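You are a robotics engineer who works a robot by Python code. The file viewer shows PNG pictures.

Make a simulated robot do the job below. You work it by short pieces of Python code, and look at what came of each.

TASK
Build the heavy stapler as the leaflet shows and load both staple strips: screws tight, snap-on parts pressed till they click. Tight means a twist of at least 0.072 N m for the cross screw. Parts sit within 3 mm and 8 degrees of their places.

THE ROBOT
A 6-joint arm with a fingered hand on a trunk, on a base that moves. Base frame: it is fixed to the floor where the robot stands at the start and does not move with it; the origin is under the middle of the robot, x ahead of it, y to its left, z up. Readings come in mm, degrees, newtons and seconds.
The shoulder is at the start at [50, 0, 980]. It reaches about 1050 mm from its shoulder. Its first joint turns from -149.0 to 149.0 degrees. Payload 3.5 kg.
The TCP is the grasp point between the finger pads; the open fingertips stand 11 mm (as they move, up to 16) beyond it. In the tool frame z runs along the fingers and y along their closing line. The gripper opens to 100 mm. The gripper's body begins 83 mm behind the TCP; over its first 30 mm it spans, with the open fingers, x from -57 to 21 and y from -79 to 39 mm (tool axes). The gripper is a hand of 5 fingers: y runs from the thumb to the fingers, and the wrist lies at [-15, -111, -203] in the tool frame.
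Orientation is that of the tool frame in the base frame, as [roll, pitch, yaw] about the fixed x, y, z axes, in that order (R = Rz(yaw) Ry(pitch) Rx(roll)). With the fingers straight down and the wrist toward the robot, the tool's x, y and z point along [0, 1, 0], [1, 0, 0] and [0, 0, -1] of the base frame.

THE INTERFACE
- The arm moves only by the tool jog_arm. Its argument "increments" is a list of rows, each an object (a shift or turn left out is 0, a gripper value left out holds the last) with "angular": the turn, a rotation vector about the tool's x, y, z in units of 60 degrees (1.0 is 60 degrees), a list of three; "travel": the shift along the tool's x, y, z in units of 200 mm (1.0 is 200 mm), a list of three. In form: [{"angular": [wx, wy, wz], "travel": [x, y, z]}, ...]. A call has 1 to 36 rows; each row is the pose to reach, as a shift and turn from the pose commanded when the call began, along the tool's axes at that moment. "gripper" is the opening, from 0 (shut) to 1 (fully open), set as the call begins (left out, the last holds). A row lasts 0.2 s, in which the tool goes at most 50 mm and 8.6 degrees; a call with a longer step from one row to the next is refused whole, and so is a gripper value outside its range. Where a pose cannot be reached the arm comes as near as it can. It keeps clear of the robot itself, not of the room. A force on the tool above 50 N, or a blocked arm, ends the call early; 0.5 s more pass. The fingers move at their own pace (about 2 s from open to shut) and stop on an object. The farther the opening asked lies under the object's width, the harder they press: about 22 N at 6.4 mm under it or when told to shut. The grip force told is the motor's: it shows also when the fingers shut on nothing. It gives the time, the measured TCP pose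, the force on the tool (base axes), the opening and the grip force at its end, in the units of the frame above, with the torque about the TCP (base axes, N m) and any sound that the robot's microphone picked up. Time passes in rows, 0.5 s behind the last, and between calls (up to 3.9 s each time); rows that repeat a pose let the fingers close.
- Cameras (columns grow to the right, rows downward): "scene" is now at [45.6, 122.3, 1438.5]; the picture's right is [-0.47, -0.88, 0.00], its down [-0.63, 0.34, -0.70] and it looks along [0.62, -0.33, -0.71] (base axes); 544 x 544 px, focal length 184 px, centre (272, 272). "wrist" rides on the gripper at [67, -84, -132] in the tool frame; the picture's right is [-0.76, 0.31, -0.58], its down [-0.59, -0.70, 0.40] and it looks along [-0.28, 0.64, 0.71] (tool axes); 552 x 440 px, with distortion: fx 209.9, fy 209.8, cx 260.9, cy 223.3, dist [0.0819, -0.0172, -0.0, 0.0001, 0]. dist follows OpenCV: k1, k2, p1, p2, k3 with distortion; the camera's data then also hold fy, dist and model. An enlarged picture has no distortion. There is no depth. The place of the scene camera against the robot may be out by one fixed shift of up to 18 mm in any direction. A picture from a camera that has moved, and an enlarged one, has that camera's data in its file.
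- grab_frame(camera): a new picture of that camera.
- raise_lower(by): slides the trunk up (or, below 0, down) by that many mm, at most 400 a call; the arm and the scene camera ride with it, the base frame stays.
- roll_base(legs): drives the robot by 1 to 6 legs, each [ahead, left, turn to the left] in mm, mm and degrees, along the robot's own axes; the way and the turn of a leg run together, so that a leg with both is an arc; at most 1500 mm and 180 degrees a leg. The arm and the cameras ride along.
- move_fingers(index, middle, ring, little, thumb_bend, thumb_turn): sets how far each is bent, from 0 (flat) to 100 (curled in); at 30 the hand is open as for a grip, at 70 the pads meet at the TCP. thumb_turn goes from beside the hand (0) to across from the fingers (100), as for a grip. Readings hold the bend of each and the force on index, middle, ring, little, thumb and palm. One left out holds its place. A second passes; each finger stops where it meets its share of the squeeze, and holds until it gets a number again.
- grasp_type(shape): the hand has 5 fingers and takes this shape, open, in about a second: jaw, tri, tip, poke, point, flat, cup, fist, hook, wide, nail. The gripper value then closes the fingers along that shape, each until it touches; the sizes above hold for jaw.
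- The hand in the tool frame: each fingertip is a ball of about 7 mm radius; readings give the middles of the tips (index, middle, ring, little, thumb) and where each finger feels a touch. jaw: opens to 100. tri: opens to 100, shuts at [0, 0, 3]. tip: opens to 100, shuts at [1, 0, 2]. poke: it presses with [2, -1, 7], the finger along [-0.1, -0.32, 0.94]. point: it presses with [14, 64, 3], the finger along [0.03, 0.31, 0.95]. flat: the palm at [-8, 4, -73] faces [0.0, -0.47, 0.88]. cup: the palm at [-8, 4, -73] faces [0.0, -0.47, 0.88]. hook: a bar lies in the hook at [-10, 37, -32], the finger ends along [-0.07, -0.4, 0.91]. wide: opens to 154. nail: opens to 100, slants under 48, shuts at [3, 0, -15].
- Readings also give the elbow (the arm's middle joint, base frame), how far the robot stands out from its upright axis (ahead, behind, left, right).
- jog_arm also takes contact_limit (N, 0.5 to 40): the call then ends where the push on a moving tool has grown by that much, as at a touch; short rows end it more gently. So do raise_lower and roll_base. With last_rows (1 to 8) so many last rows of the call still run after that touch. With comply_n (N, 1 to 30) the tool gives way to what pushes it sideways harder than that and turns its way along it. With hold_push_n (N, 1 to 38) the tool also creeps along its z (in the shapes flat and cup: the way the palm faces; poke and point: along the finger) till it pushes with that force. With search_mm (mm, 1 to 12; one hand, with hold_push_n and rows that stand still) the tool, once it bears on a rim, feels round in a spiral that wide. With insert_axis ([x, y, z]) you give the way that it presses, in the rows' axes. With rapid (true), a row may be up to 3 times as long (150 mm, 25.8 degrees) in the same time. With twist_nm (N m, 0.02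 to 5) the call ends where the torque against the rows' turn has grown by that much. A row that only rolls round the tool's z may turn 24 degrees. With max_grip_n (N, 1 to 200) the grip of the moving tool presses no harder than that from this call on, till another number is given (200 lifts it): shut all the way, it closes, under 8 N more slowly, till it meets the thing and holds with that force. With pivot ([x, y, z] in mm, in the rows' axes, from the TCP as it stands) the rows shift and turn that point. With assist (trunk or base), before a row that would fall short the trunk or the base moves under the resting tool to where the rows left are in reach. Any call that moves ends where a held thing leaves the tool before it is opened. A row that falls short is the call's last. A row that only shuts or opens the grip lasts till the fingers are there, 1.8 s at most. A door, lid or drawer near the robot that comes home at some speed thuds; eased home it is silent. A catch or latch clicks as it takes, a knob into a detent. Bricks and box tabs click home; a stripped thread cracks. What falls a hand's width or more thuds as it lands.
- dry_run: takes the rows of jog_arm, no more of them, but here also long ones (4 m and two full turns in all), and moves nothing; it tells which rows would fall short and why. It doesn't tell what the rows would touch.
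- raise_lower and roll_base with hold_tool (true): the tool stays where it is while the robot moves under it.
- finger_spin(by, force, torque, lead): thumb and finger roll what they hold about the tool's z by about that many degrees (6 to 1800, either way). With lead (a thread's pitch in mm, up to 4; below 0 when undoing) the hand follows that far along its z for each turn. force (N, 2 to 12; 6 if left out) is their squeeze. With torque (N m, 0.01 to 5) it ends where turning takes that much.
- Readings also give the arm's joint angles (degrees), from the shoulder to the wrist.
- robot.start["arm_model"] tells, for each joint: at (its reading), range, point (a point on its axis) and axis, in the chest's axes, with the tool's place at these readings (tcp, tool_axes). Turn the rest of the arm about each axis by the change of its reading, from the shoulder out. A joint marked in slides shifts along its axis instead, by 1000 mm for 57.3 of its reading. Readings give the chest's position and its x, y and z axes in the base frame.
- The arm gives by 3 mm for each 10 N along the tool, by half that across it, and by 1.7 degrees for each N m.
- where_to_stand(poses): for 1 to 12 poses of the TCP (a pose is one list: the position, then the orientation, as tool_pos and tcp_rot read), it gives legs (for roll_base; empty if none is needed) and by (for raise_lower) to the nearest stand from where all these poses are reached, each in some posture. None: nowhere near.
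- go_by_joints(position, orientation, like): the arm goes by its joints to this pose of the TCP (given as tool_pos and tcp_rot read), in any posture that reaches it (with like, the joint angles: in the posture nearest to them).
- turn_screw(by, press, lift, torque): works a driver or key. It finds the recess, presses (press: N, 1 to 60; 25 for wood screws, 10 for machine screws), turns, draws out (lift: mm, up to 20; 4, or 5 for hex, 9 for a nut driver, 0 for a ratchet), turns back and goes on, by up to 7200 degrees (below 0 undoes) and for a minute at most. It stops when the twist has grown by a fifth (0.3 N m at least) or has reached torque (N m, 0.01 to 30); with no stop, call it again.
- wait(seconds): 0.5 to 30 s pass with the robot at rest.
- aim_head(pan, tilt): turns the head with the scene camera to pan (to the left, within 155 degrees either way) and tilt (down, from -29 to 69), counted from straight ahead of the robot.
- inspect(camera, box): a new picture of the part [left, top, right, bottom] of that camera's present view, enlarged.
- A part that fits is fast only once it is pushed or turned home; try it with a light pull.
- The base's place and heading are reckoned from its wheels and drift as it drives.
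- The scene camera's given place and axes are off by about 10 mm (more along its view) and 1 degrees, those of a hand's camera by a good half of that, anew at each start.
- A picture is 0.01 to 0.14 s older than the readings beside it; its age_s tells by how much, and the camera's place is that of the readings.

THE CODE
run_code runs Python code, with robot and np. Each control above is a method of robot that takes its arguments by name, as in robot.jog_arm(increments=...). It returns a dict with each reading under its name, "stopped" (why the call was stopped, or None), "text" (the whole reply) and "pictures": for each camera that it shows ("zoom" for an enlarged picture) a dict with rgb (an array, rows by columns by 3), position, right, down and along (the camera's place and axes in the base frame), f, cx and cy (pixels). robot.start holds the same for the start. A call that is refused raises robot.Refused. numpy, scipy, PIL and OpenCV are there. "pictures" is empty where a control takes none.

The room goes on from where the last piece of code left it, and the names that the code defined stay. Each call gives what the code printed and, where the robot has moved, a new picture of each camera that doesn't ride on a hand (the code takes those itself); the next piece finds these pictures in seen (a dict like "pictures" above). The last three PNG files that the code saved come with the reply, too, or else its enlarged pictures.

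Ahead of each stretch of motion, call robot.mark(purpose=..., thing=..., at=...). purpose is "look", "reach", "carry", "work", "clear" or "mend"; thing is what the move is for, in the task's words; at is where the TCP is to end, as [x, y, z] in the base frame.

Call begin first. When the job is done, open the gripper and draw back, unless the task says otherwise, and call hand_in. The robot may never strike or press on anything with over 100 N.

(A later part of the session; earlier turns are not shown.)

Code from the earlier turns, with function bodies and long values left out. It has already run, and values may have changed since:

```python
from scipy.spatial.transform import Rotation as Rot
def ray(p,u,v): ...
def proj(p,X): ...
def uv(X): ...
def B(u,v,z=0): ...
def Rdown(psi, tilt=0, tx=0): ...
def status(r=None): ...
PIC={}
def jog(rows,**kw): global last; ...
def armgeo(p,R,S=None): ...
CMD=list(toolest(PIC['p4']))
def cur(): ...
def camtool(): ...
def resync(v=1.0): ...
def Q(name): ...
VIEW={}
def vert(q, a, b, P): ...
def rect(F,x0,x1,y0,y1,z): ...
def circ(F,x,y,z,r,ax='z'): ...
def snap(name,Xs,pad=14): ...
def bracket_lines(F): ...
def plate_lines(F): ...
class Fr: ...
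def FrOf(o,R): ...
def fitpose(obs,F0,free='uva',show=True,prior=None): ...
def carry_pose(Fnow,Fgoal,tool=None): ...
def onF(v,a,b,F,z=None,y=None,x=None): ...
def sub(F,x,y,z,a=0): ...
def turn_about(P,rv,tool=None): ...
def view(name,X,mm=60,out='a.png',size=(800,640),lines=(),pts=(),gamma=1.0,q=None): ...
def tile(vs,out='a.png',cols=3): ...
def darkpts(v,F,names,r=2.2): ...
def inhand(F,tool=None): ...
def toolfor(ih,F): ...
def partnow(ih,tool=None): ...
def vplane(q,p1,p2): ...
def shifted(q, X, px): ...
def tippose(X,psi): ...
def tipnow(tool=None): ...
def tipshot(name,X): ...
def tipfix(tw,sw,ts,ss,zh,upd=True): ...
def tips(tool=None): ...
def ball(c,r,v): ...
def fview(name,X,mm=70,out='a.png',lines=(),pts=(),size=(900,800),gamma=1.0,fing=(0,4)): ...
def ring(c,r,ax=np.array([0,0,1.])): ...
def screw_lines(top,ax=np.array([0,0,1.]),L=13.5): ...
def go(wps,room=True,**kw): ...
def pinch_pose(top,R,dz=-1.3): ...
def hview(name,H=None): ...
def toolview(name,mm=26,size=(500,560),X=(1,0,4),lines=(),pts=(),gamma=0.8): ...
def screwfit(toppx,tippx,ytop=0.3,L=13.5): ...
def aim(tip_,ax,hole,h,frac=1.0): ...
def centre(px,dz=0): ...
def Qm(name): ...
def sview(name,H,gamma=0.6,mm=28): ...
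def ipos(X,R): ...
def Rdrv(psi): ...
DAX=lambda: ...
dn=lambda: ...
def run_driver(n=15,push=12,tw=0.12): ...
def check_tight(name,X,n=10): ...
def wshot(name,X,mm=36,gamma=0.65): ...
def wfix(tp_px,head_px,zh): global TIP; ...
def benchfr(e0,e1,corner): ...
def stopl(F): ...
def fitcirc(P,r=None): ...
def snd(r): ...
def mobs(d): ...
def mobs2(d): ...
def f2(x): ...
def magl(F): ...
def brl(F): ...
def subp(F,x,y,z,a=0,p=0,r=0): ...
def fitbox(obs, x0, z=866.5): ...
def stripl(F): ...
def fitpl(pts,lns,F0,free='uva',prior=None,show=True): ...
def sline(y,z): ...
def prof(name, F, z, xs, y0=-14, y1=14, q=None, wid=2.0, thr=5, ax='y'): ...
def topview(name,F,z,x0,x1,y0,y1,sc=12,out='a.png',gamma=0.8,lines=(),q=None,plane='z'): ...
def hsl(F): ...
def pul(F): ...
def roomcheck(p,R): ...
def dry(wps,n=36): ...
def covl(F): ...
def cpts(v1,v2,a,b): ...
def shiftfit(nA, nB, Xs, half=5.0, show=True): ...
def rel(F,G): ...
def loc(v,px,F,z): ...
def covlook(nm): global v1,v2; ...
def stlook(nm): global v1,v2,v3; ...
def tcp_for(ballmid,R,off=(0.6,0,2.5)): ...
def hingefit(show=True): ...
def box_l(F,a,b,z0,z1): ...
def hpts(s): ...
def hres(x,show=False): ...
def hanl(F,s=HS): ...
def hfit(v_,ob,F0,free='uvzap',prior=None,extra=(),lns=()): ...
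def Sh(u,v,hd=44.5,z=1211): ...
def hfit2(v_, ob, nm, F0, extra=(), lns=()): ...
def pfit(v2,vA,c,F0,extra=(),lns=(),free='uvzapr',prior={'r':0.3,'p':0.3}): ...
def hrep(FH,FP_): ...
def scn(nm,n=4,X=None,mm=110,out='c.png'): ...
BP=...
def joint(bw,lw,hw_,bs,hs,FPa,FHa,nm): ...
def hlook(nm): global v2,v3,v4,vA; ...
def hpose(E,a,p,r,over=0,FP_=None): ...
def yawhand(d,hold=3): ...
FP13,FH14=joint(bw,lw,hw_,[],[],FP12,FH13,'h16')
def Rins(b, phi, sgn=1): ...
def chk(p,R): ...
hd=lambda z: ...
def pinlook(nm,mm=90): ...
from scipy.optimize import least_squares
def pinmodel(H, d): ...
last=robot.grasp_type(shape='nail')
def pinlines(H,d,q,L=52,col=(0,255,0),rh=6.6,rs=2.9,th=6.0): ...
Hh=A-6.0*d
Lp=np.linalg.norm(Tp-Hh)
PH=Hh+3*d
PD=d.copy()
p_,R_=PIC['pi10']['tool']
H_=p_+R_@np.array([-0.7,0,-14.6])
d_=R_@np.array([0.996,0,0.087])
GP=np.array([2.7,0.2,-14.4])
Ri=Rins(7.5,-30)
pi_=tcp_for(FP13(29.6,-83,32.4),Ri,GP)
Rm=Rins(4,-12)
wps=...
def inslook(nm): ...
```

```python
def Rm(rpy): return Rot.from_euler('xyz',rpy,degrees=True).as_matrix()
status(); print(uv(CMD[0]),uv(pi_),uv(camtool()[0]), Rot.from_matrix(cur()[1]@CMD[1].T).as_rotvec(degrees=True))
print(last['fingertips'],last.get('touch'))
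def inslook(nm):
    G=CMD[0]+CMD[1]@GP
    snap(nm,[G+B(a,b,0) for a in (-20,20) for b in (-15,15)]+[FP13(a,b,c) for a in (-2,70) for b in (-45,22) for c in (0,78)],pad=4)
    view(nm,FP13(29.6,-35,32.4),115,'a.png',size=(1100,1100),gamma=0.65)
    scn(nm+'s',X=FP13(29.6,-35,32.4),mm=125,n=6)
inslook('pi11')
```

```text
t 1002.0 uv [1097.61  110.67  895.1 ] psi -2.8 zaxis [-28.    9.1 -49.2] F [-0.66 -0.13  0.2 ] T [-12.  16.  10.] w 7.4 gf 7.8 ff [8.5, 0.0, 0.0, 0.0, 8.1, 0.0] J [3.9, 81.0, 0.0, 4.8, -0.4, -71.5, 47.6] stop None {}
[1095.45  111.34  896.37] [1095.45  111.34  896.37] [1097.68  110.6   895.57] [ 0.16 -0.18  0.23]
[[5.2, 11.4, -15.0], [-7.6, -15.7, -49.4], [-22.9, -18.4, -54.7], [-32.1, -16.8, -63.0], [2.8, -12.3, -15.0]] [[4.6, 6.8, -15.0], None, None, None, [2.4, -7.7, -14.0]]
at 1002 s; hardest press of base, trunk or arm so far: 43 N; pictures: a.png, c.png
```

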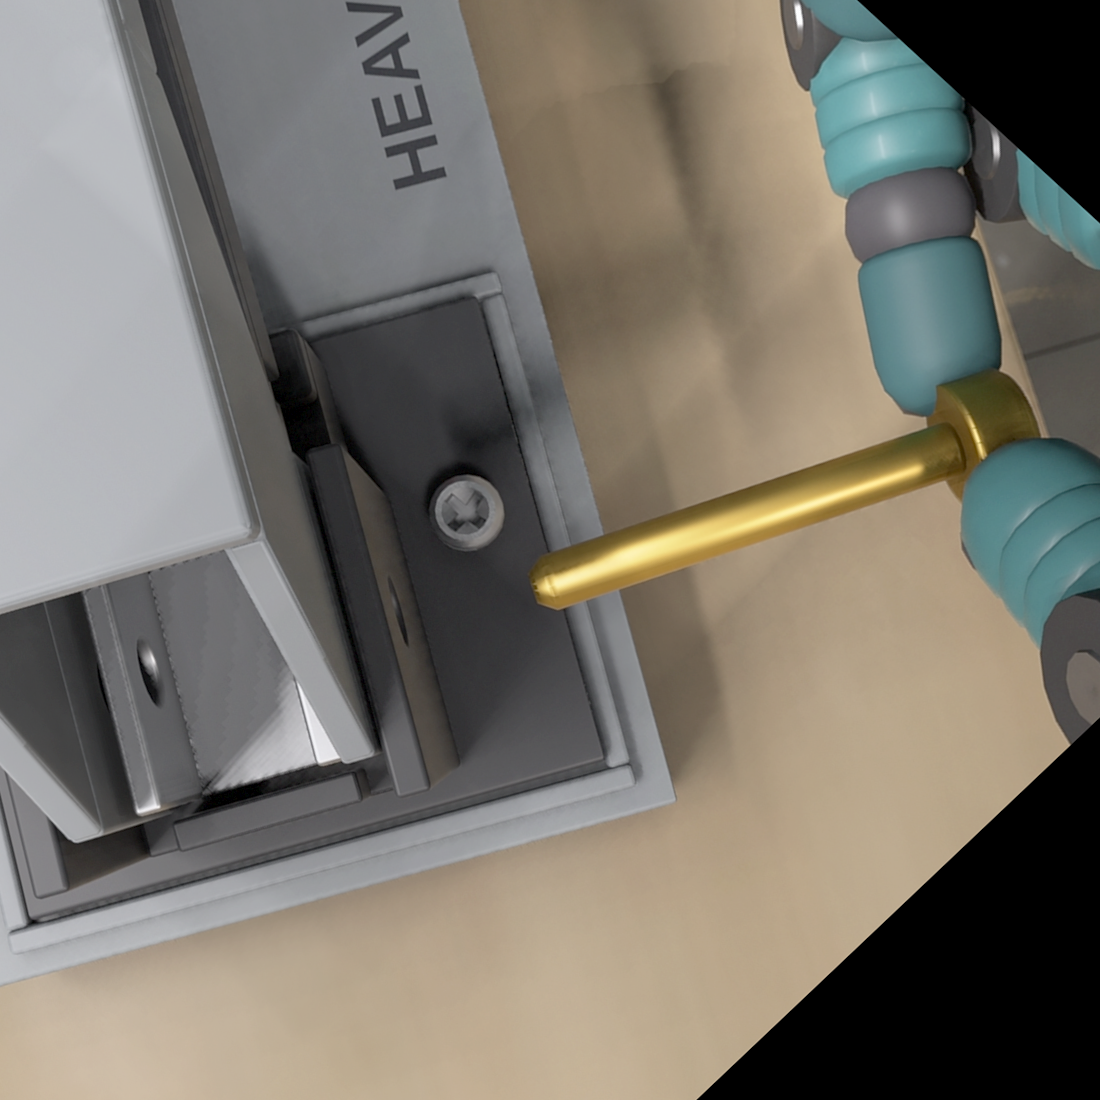

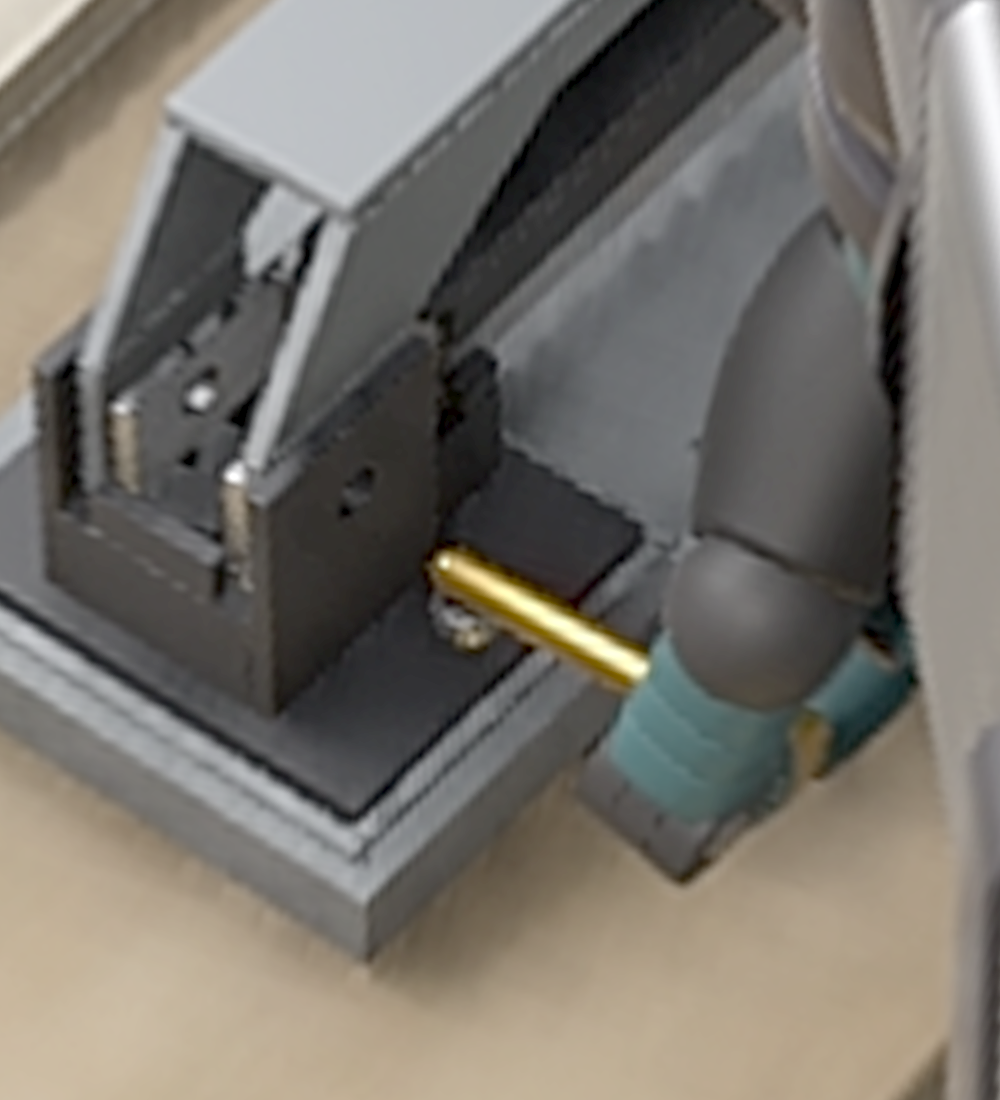

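```python
print(BP)
def bracket(F,col=(0,255,0)):
    L=[]
    for y in (-18.6,-15.7,15.7,18.6): L.append(([F(11.9,y,5),F(11.9,y,46.4),F(45.6,y,46.4)],col))
    a=np.linspace(0,2*np.pi,30)
    for y in (-18.6,7.35): L.append(([F(29.6+3.3*np.cos(t),y,32.4+3.3*np.sin(t)) for t in a],col))
    L.append(([F(60,-43.6,0),F(0,-43.6,0),F(0,43.6,0)],col))
    return L
view('pi11',FP13(29.6,-18,32.4),70,'a.png',size=(1200,1100),gamma=0.55,lines=bracket(FP13))
view('pi11s',FP13(29.6,-25,30),85,'c.png',size=(1200,1100),gamma=0.55,lines=bracket(FP13))
```

```text
{'cfo': (45.6, -18.6, 46.4), 'cfi': (45.6, -15.7, 46.4), 'cro': (11.9, -18.6, 46.4), 'cri': (11.9, -15.7, 46.4), 'hole': (29.6, -18.6, 32.4), 'cfb': (45.6, -18.6, 4), 'crb': (11.9, -18.6, 4), 'fro': (11.9, 18.6, 46.4), 'frb': (11.9, 18.6, 4), 'pc': (288.4, -43.6, 0), 'prf': (0, 43.6, 0), 'pcf': (288.4, 43.6, 0), 'prn': (0, -43.6, 0)}
at 1002 s; hardest press of base, trunk or arm so far: 43 N; pictures: a.png, c.png
```

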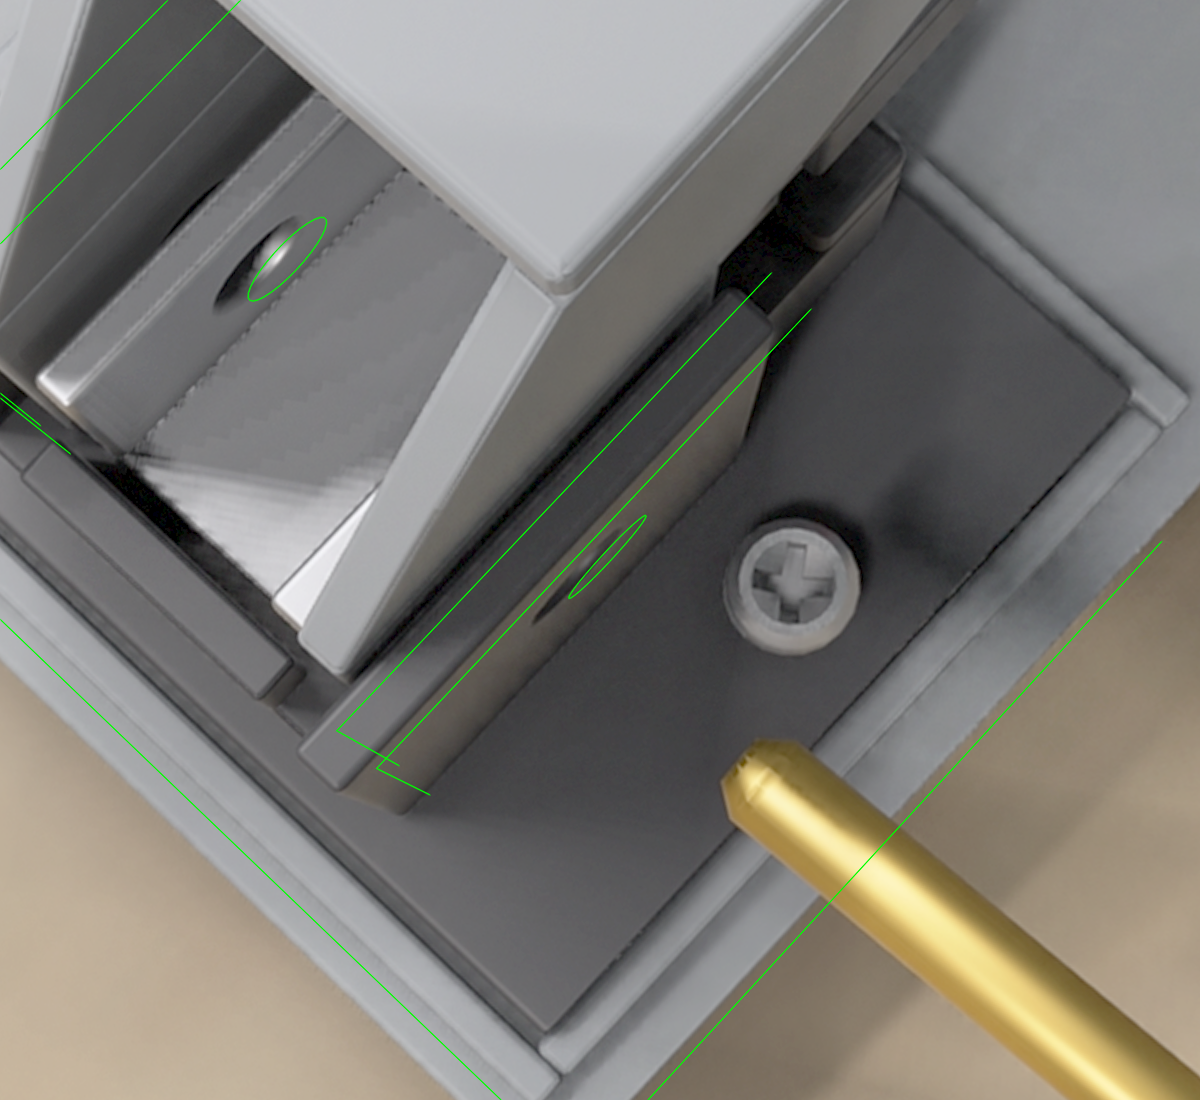

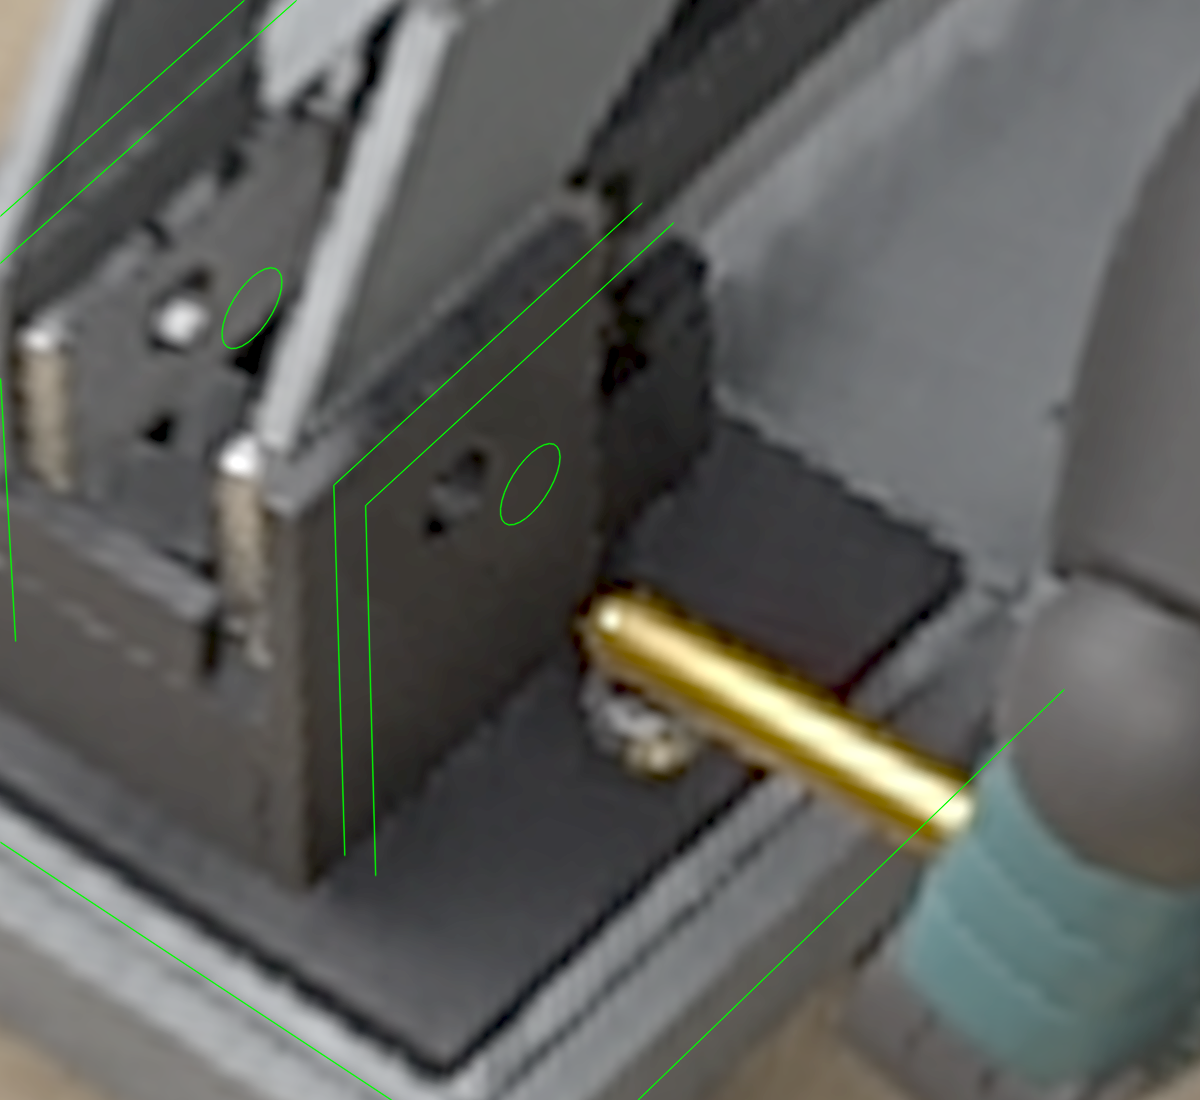

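```python
va,vc=VIEW['a'],VIEW['c']; vw=view('pi11',FP13(29.6,-35,32.4),115,None,size=(1100,1100))
BP['mh']=(29.9,7.35,32.4)
def pinfit(bw,bs,pw,ps,nm,F0,edges=()):
    p_,R_=PIC[nm]['tool']
    def unpack(x):
        A=Fr(F0.u+x[0],F0.v+x[1],F0.z+x[2],F0.a+x[3],x[4],x[5]); H=np.array(x[9:12]); d=np.array([x[12],1,x[13]]); d/=np.linalg.norm(d); return A,x[6:9],H,d
    def f(x):
        A,dd,H,d=unpack(x); r=[]
        mmerr=lambda v_,X,px:(proj(v_,X)[0]-px)*np.linalg.norm(X-v_['position'])/v_['f']
        for v_,k,px,w in bw: r+=list(w*mmerr(v_,A(*BP[k]),px))
        for v_,k,px,w in bs: r+=list(w*mmerr(v_,A(*BP[k])+dd,px))
        for obs,off in ((pw,0),(ps,dd)):
            for v_,s,px,w in obs:
                if s is None:
                    a_,b_=A(*H)+off,A(*(H+50*d))+off; o_,d_=ray(v_,*px); n=np.cross(d_,b_-a_); r.append(w*(a_-o_)@n/np.linalg.norm(n))
                else: r+=list(w*mmerr(v_,A(*(H+s*d))+off,px))
        g=R_.T@(A(*(H+3*d))-p_); r+=[0.4*(g[1]-GP[1]),0.3*(g[2]-GP[2]),0.4*x[4],0.4*x[5],0.05*x[2]]+list(0.01*dd); return np.array(r)
    o=least_squares(f,np.r_[np.zeros(9),29.6,-85,32.4,0,0]); A,dd,H,d=unpack(o.x)
    print(A,'scene shift',uv(dd).round(1)); print('res',o.fun.round(1))
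    T=H+53.5*d; print('head',H.round(1),'tip',T.round(1),'yaw,pitch deg',np.degrees([d[0],d[2]]).round(1),'in hand',(R_.T@(A(*(H+3*d))-p_)).round(1),(R_.T@A.R@d).round(3))
    return A,H,d
bw=[(va,'cfo',(775,327),1),(va,'cfi',(733,288),1),(va,'cro',(339,791),1),(va,'cri',(299,750),1),(va,'hole',(577,577),1.5),(va,'crb',(403,814),1),(va,'cfb',(740,457),0.3),(va,'mh',(257,263),0.5),(vw,'prn',(676,800),0.7)]
bs=[(vc,'cro',(293,512),0.6),(vc,'hole',(456,492),1.0),(vc,'crb',(303,890),0.5),(vc,'mh',(182,312),0.4),(vc,'cfo',(598,228),0.3)]
pw=[(va,53.5,(738,763),1.5),(va,None,(1135,1089),1.5),(vw,6,(950,449),1.0)]
ps=[(vc,53.5,(588,612),0.4),(vc,None,(640,642),1),(vc,None,(950,812),1)]
FA,Hs,ds=pinfit(bw,bs,pw,ps,'pi11',FP13)
view('pi11',FA(29.6,-52,32.4),85,'a.png',size=(1200,1100),gamma=0.55,lines=bracket(FA)+pinlines(FA(*Hs),FA.R@ds,Q('pi11'),53.5,col=(255,0,0),rh=7))
```

```text
Fr(1075.75,196.77,876.33,-2.88,p=-0.14,r=-0.19) scene shift [ 1.3  5.3 -4.5]
res [ 0.   0.   0.1  0.2  0.1 -0.1  0.1  0.1 -0.2 -0.2 -0.  -0.2 -0.  -0.1
  0.   0.3  0.3  0.1 -0.1  0.  -0.  -0.1  0.  -0.  -0.   0.  -0.   0.1
 -0.4 -0.3 -0.   0.5 -0.3  0.2  0.1  0.1 -0.1  0.2  0.5 -0.1 -0.1  0.
  0.   0.  -0. ]
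head [ 31.4 -86.1  30.7] tip [ 28.1 -32.7  30.6] yaw,pitch deg [-3.5 -0.1] in hand [  3.1   0.7 -12.9] [ 0.98 -0.06  0.17]
at 1002 s; hardest press of base, trunk or arm so far: 43 N; pictures: a.png
```

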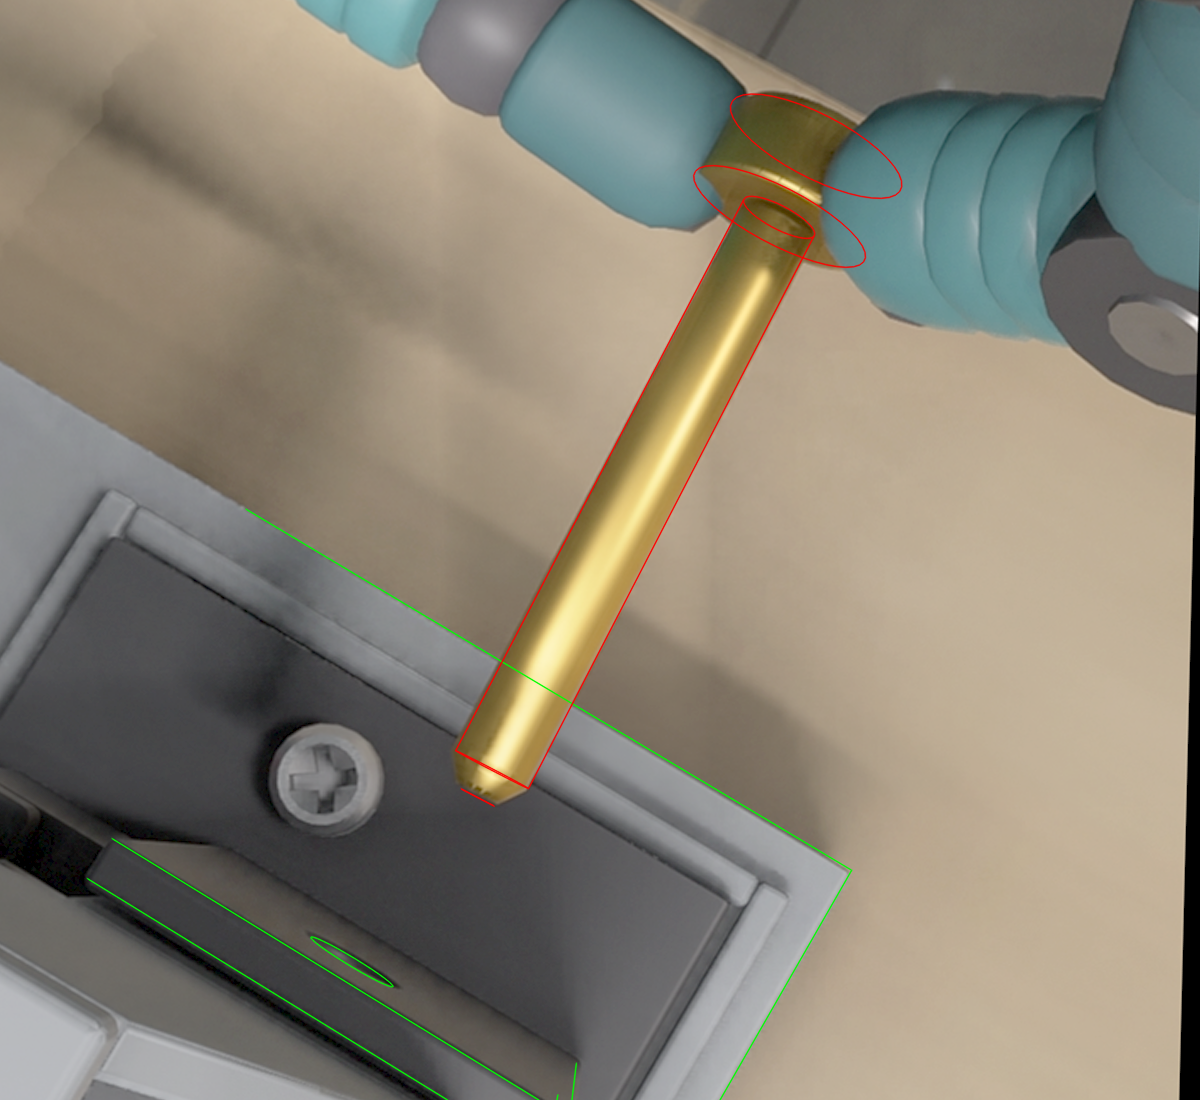

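```python
def pintool(nm,A,H,d,tip_to,dir_to=(0,1,0)):
    p_,R_=PIC[nm]['tool']; T=A(*(H+53.5*d)); d0=A.R@d; d1=A.R@(np.array(dir_to,float)/np.linalg.norm(dir_to))
    ax=np.cross(d0,d1); Q_=Rot.from_rotvec(ax/max(np.linalg.norm(ax),1e-9)*np.arcsin(min(1,np.linalg.norm(ax)))).as_matrix()
    return A(*tip_to)+Q_@(p_-T)+(CMD[0]-p_),Q_@R_
print(uv(PIC['pi11']['tool'][0]),uv(CMD[0]))
robot.mark(purpose='work',thing='hinge pin',at=[float(x) for x in tcp_for(FP13(29.6,-28,32.4),Ri,GP)])
go([pintool('pi11',FA,Hs,ds,(29.6,-22,32.4))],step=5,hold=2,upd=False)
print(last['fingertips'],last.get('touch'))
def inslook(nm,A):
    global va,vc,vw
    G=CMD[0]+CMD[1]@GP
    snap(nm,[G+B(a,b,0) for a in (-20,20) for b in (-15,15)]+[FP13(a,b,c) for a in (-2,70) for b in (-45,22) for c in (0,78)],pad=4)
    va=view(nm,A(29.6,-16,32.4),66,'a.png',size=(1200,1100),gamma=0.55)
    vw=view(nm,A(29.6,-48,32.4),85,'b.png',size=(1200,1100),gamma=0.65)
    scn(nm+'s',X=A(29.6,-35,32.4),mm=125,n=8,out=None)
    vc=view(nm+'s',A(26,-25,32),85,'c.png',size=(1200,1100),gamma=0.55)
inslook('pi12',FA)
```

```text
[1095.45  111.34  896.37] [1095.45  111.34  896.37]
t 1003.3 uv [1095.25  122.01  896.7 ] psi -6.2 zaxis [-27.7  10.6 -49.1] F [-0.47  0.77  0.  ] T [ -4.  22. -20.] w 7.4 gf 7.8 ff [8.5, 0.0, 0.0, 0.0, 8.1, 0.0] J [2.7, 81.4, 0.0, 5.1, -1.1, -72.2, 52.4] stop None {}
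   cmd [1094.29  122.46  898.01] meas-cmd [ 0.84 -0.3  -0.92] [0.   0.3  0.38]
[[5.2, 11.4, -15.0], [-7.6, -15.7, -49.4], [-22.9, -18.4, -54.7], [-32.1, -16.8, -63.0], [2.8, -12.3, -15.0]] [[4.5, 6.9, -14.8], None, None, None, [3.3, -6.9, -14.4]]
at 1003 s; hardest press of base, trunk or arm so far: 43 N; pictures: scene, a.png, b.png, c.png
```

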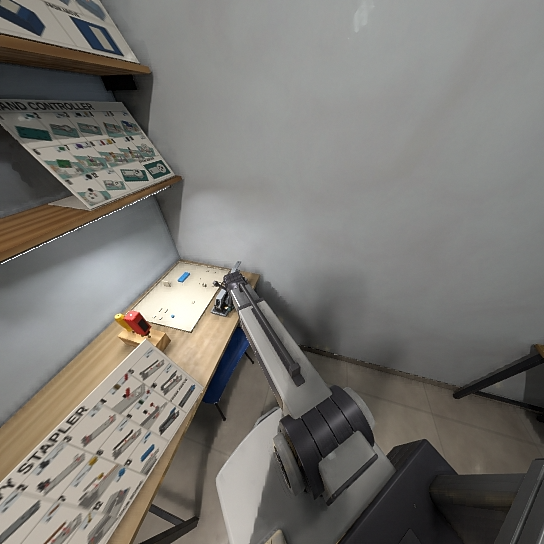

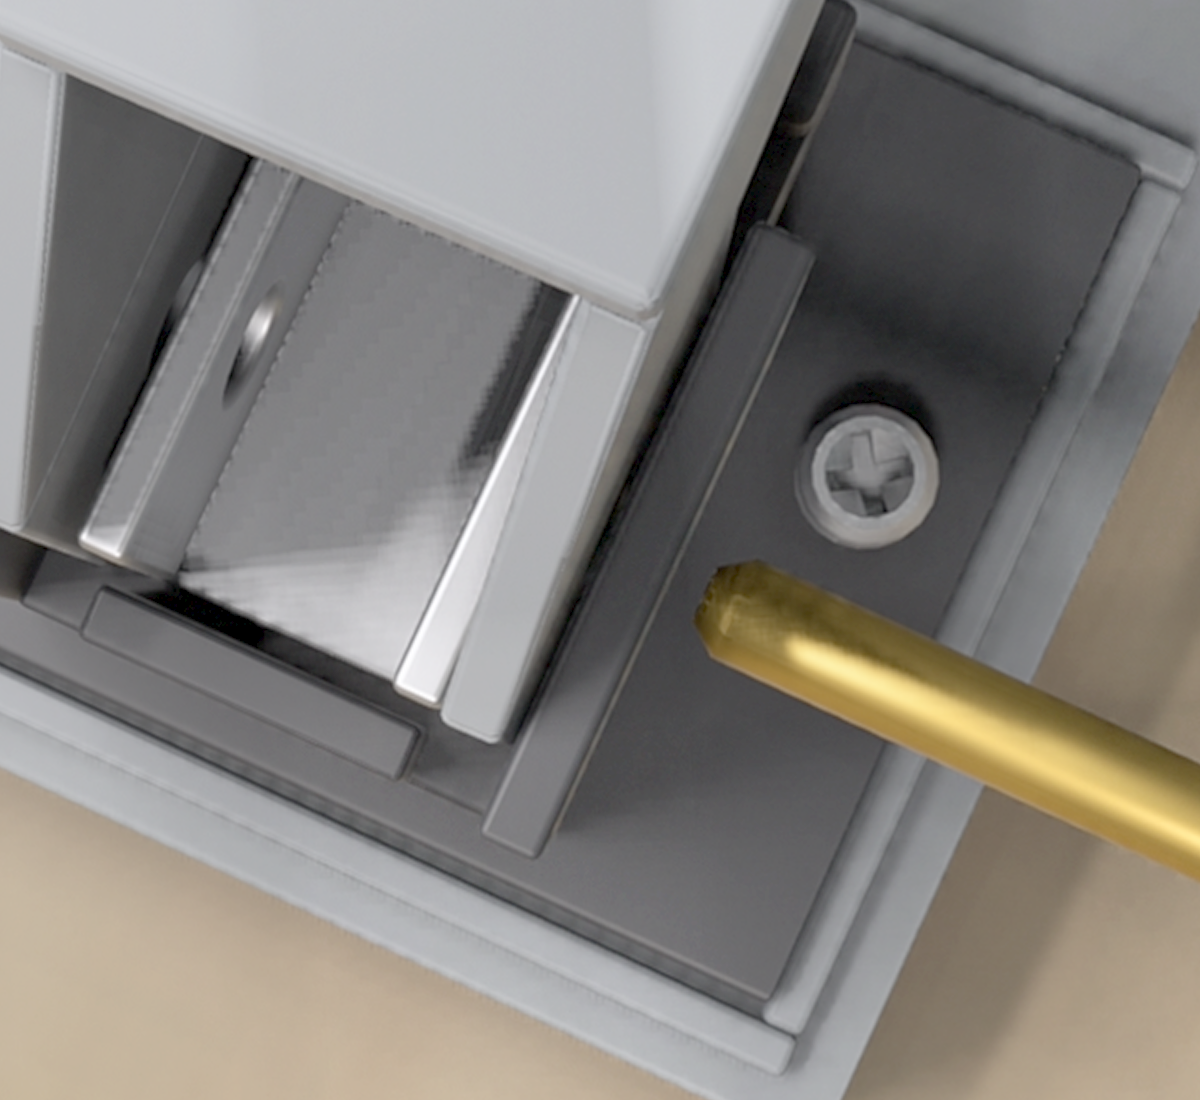

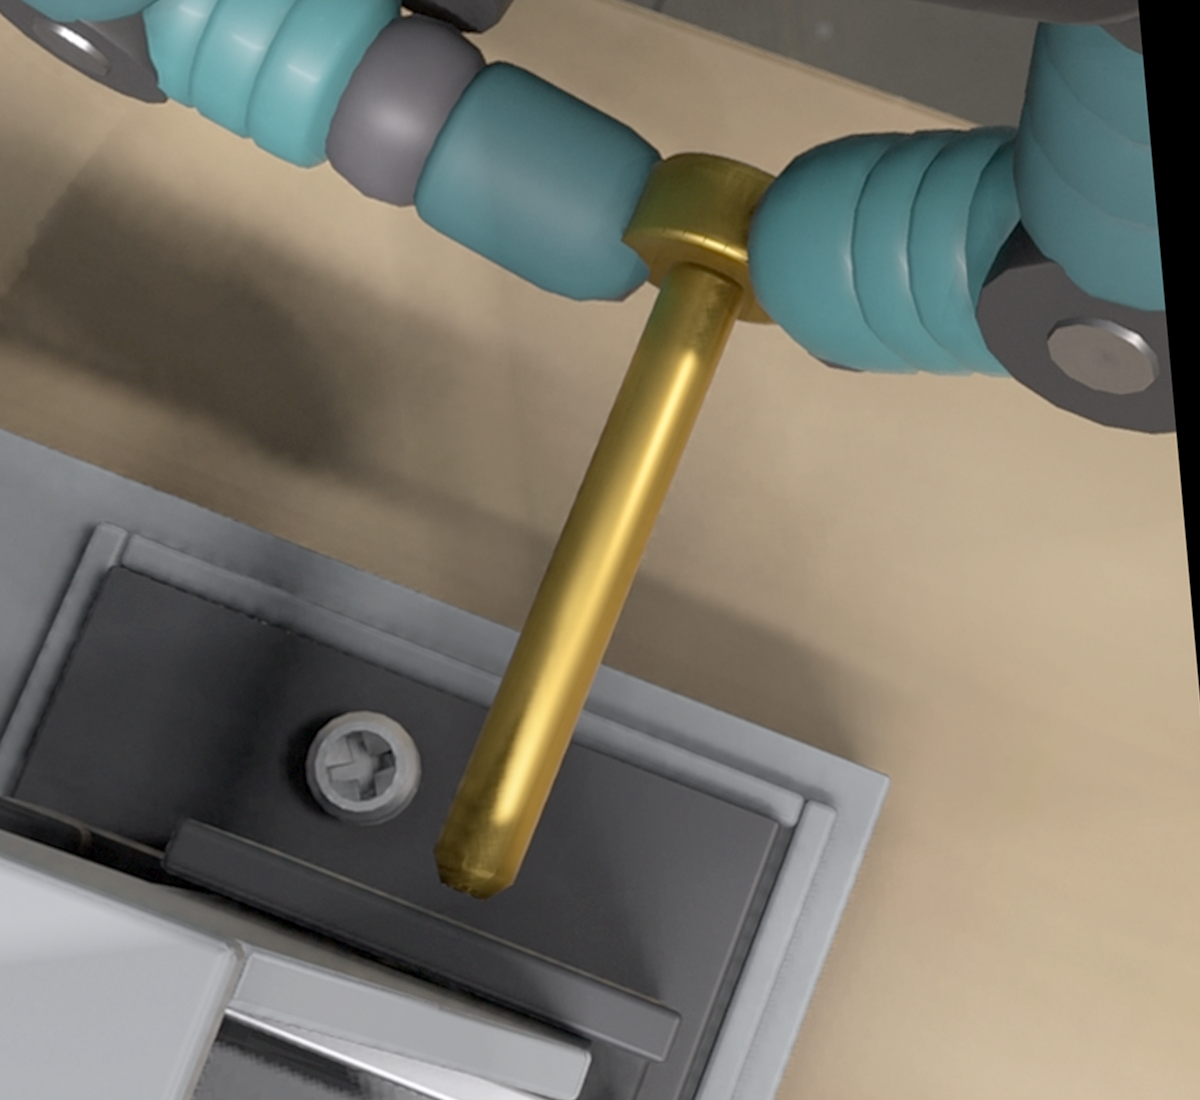

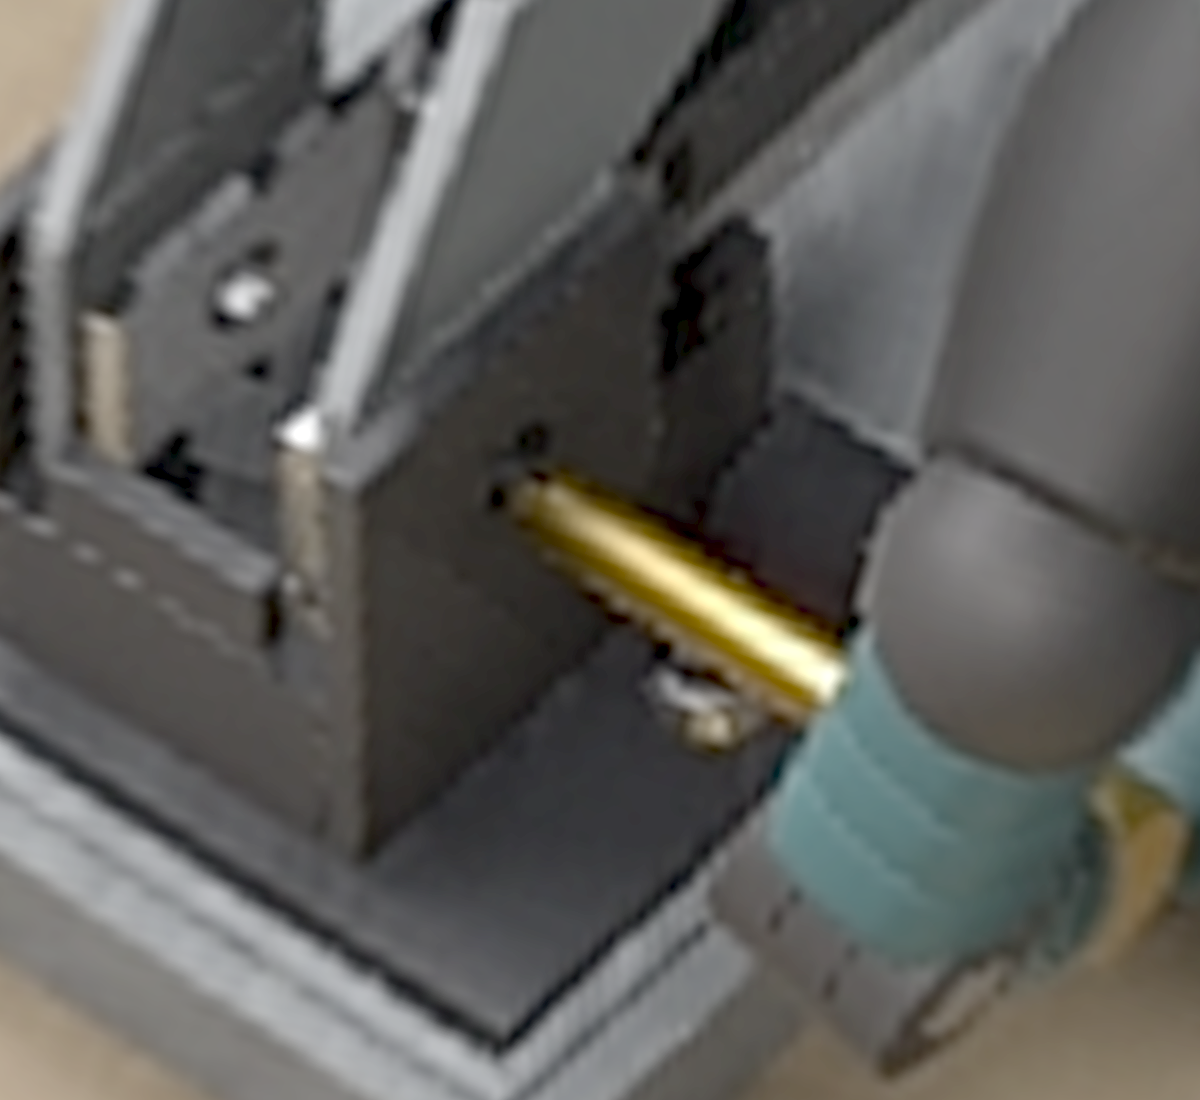

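```python
bw=[(va,'cfo',(818,248),1),(va,'cfi',(761,220),1),(va,'cro',(536,859),1),(va,'cri',(481,832),1),(va,'crb',(556,833),0.4),(va,'mh',(255,342),0.7),(vw,'prn',(890,777),0.8),(vw,'cfo',(186,817),0.7),(vw,'cro',(683,1016),0.7)]
bs=[(vc,'cro',(355,487),0.6),(vc,'hole',(518,466),0.8),(vc,'crb',(364,862),0.6),(vc,'mh',(243,287),0.4),(vc,'cfo',(658,203),0.3)]
pw=[(va,53.5,(704,597),1.5),(va,None,(1190,820),1.5),(vw,6,(704,281),1.0)]
ps=[(vc,53.5,(525,492),0.3),(vc,None,(580,528),1),(vc,None,(820,683),1)]
FA,Hs,ds=pinfit(bw,bs,pw,ps,'pi12',FA)
view('pi12s',FA(26,-25,32),85,'c.png',size=(1200,1100),gamma=0.55)
```

```text
Fr(1077.74,195.78,876.29,-3.17,p=-0.63,r=0.23) scene shift [-3.   4.3 -0.2]
res [-0.1 -0.1  0.2  0.1 -0.1 -0.1  0.1  0.  -0.1 -0.2 -0.1  0.3  0.2 -0.1
 -0.2  0.  -0.1  0.  -0.1  0.1  0.  -0.  -0.1 -0.   0.1 -0.1  0.1  0.1
 -0.3 -0.1  0.1  0.3 -0.4  0.   0.1 -0.   0.1  0.2  0.4 -0.3  0.1 -0.
  0.   0.1 -0. ]
head [ 28.2 -74.3  32.9] tip [ 27.9 -20.8  32.5] yaw,pitch deg [-0.3 -0.5] in hand [  3.    0.6 -13. ] [ 0.98 -0.06  0.17]
at 1003 s; hardest press of base, trunk or arm so far: 43 N; pictures: c.png
```

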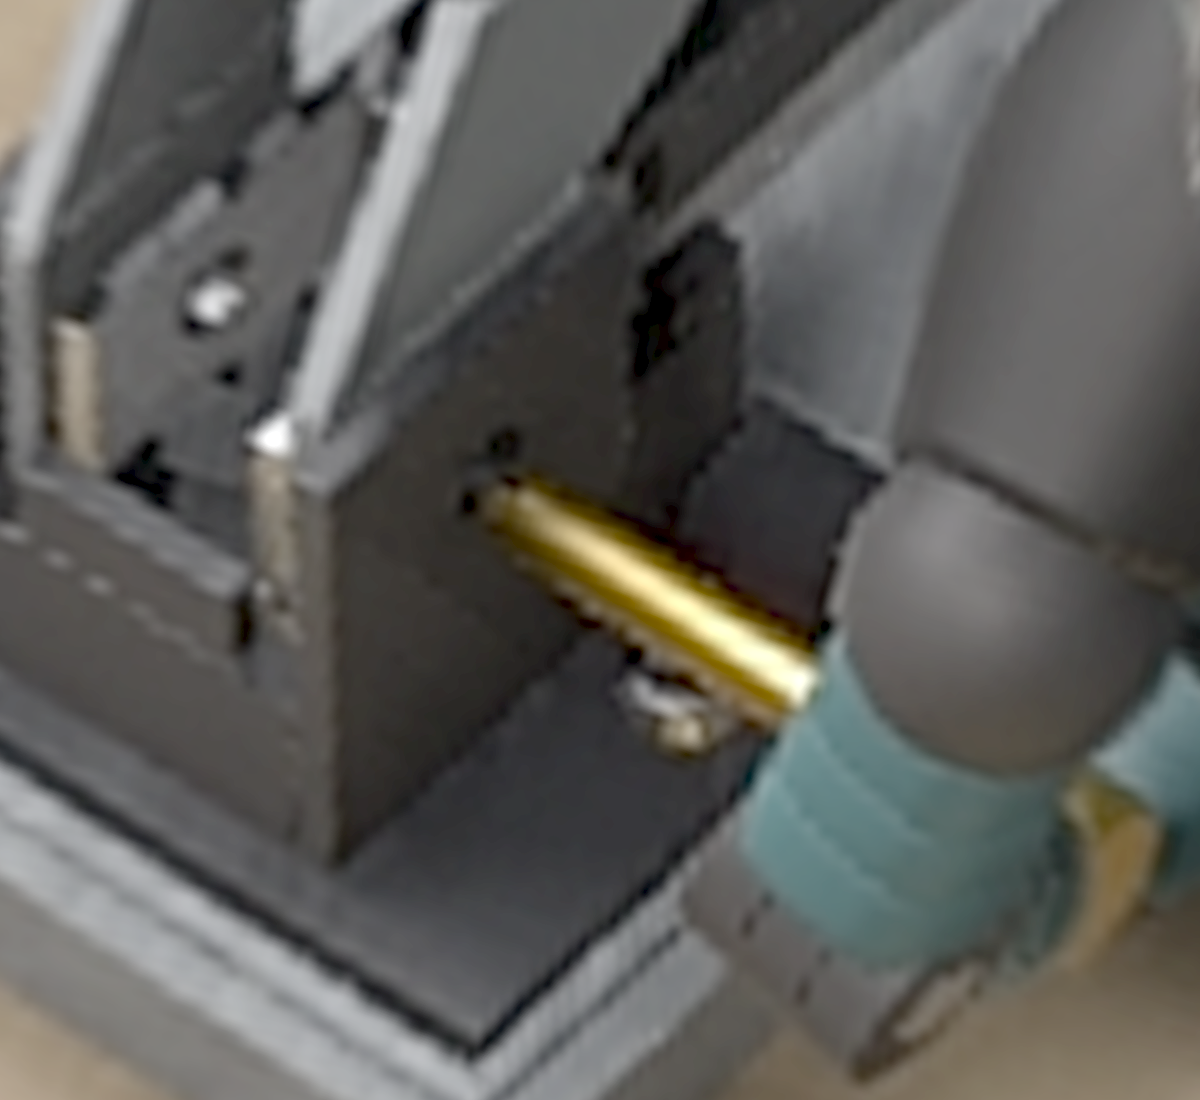

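```python
p1,R1=pintool('pi12',FA,Hs,ds,(29.7,-20.6,32.5),dir_to=(0,1,-0.004)); ey=FA.R[:,1]
go([(p1,R1),(p1+15*ey,R1)],step=2.0,blend=0.5,hold=1,contact_limit=3.0,upd=False)
print(last['fingertips'],last.get('touch'),last.get('heard'))
inslook('pi13',FA)
```

```text
t 1005.9 uv [1097.57  136.47  897.4 ] psi -6.8 zaxis [-27.5  10.8 -49.1] F [-0.42 -1.09  0.3 ] T [ 29.  61. -10.] w 7.4 gf 8.0 ff [8.5, 0.0, 0.1, 0.0, 8.1, 0.0] J [1.7, 81.6, 0.0, 5.7, -1.4, -72.4, 53.9] stop None {}
   cmd [1096.63  137.65  897.86] meas-cmd [ 1.32 -0.71 -0.89] [-0.19  0.21  0.19]
[[5.2, 11.4, -15.0], [-7.6, -15.7, -49.4], [-22.9, -18.4, -54.7], [-32.1, -16.8, -63.0], [2.8, -12.3, -15.0]] [[4.3, 7.4, -14.4], None, None, None, [2.5, -6.3, -14.2]] None
at 1006 s; hardest press of base, trunk or arm so far: 43 N; pictures: scene, a.png, b.png, c.png
```

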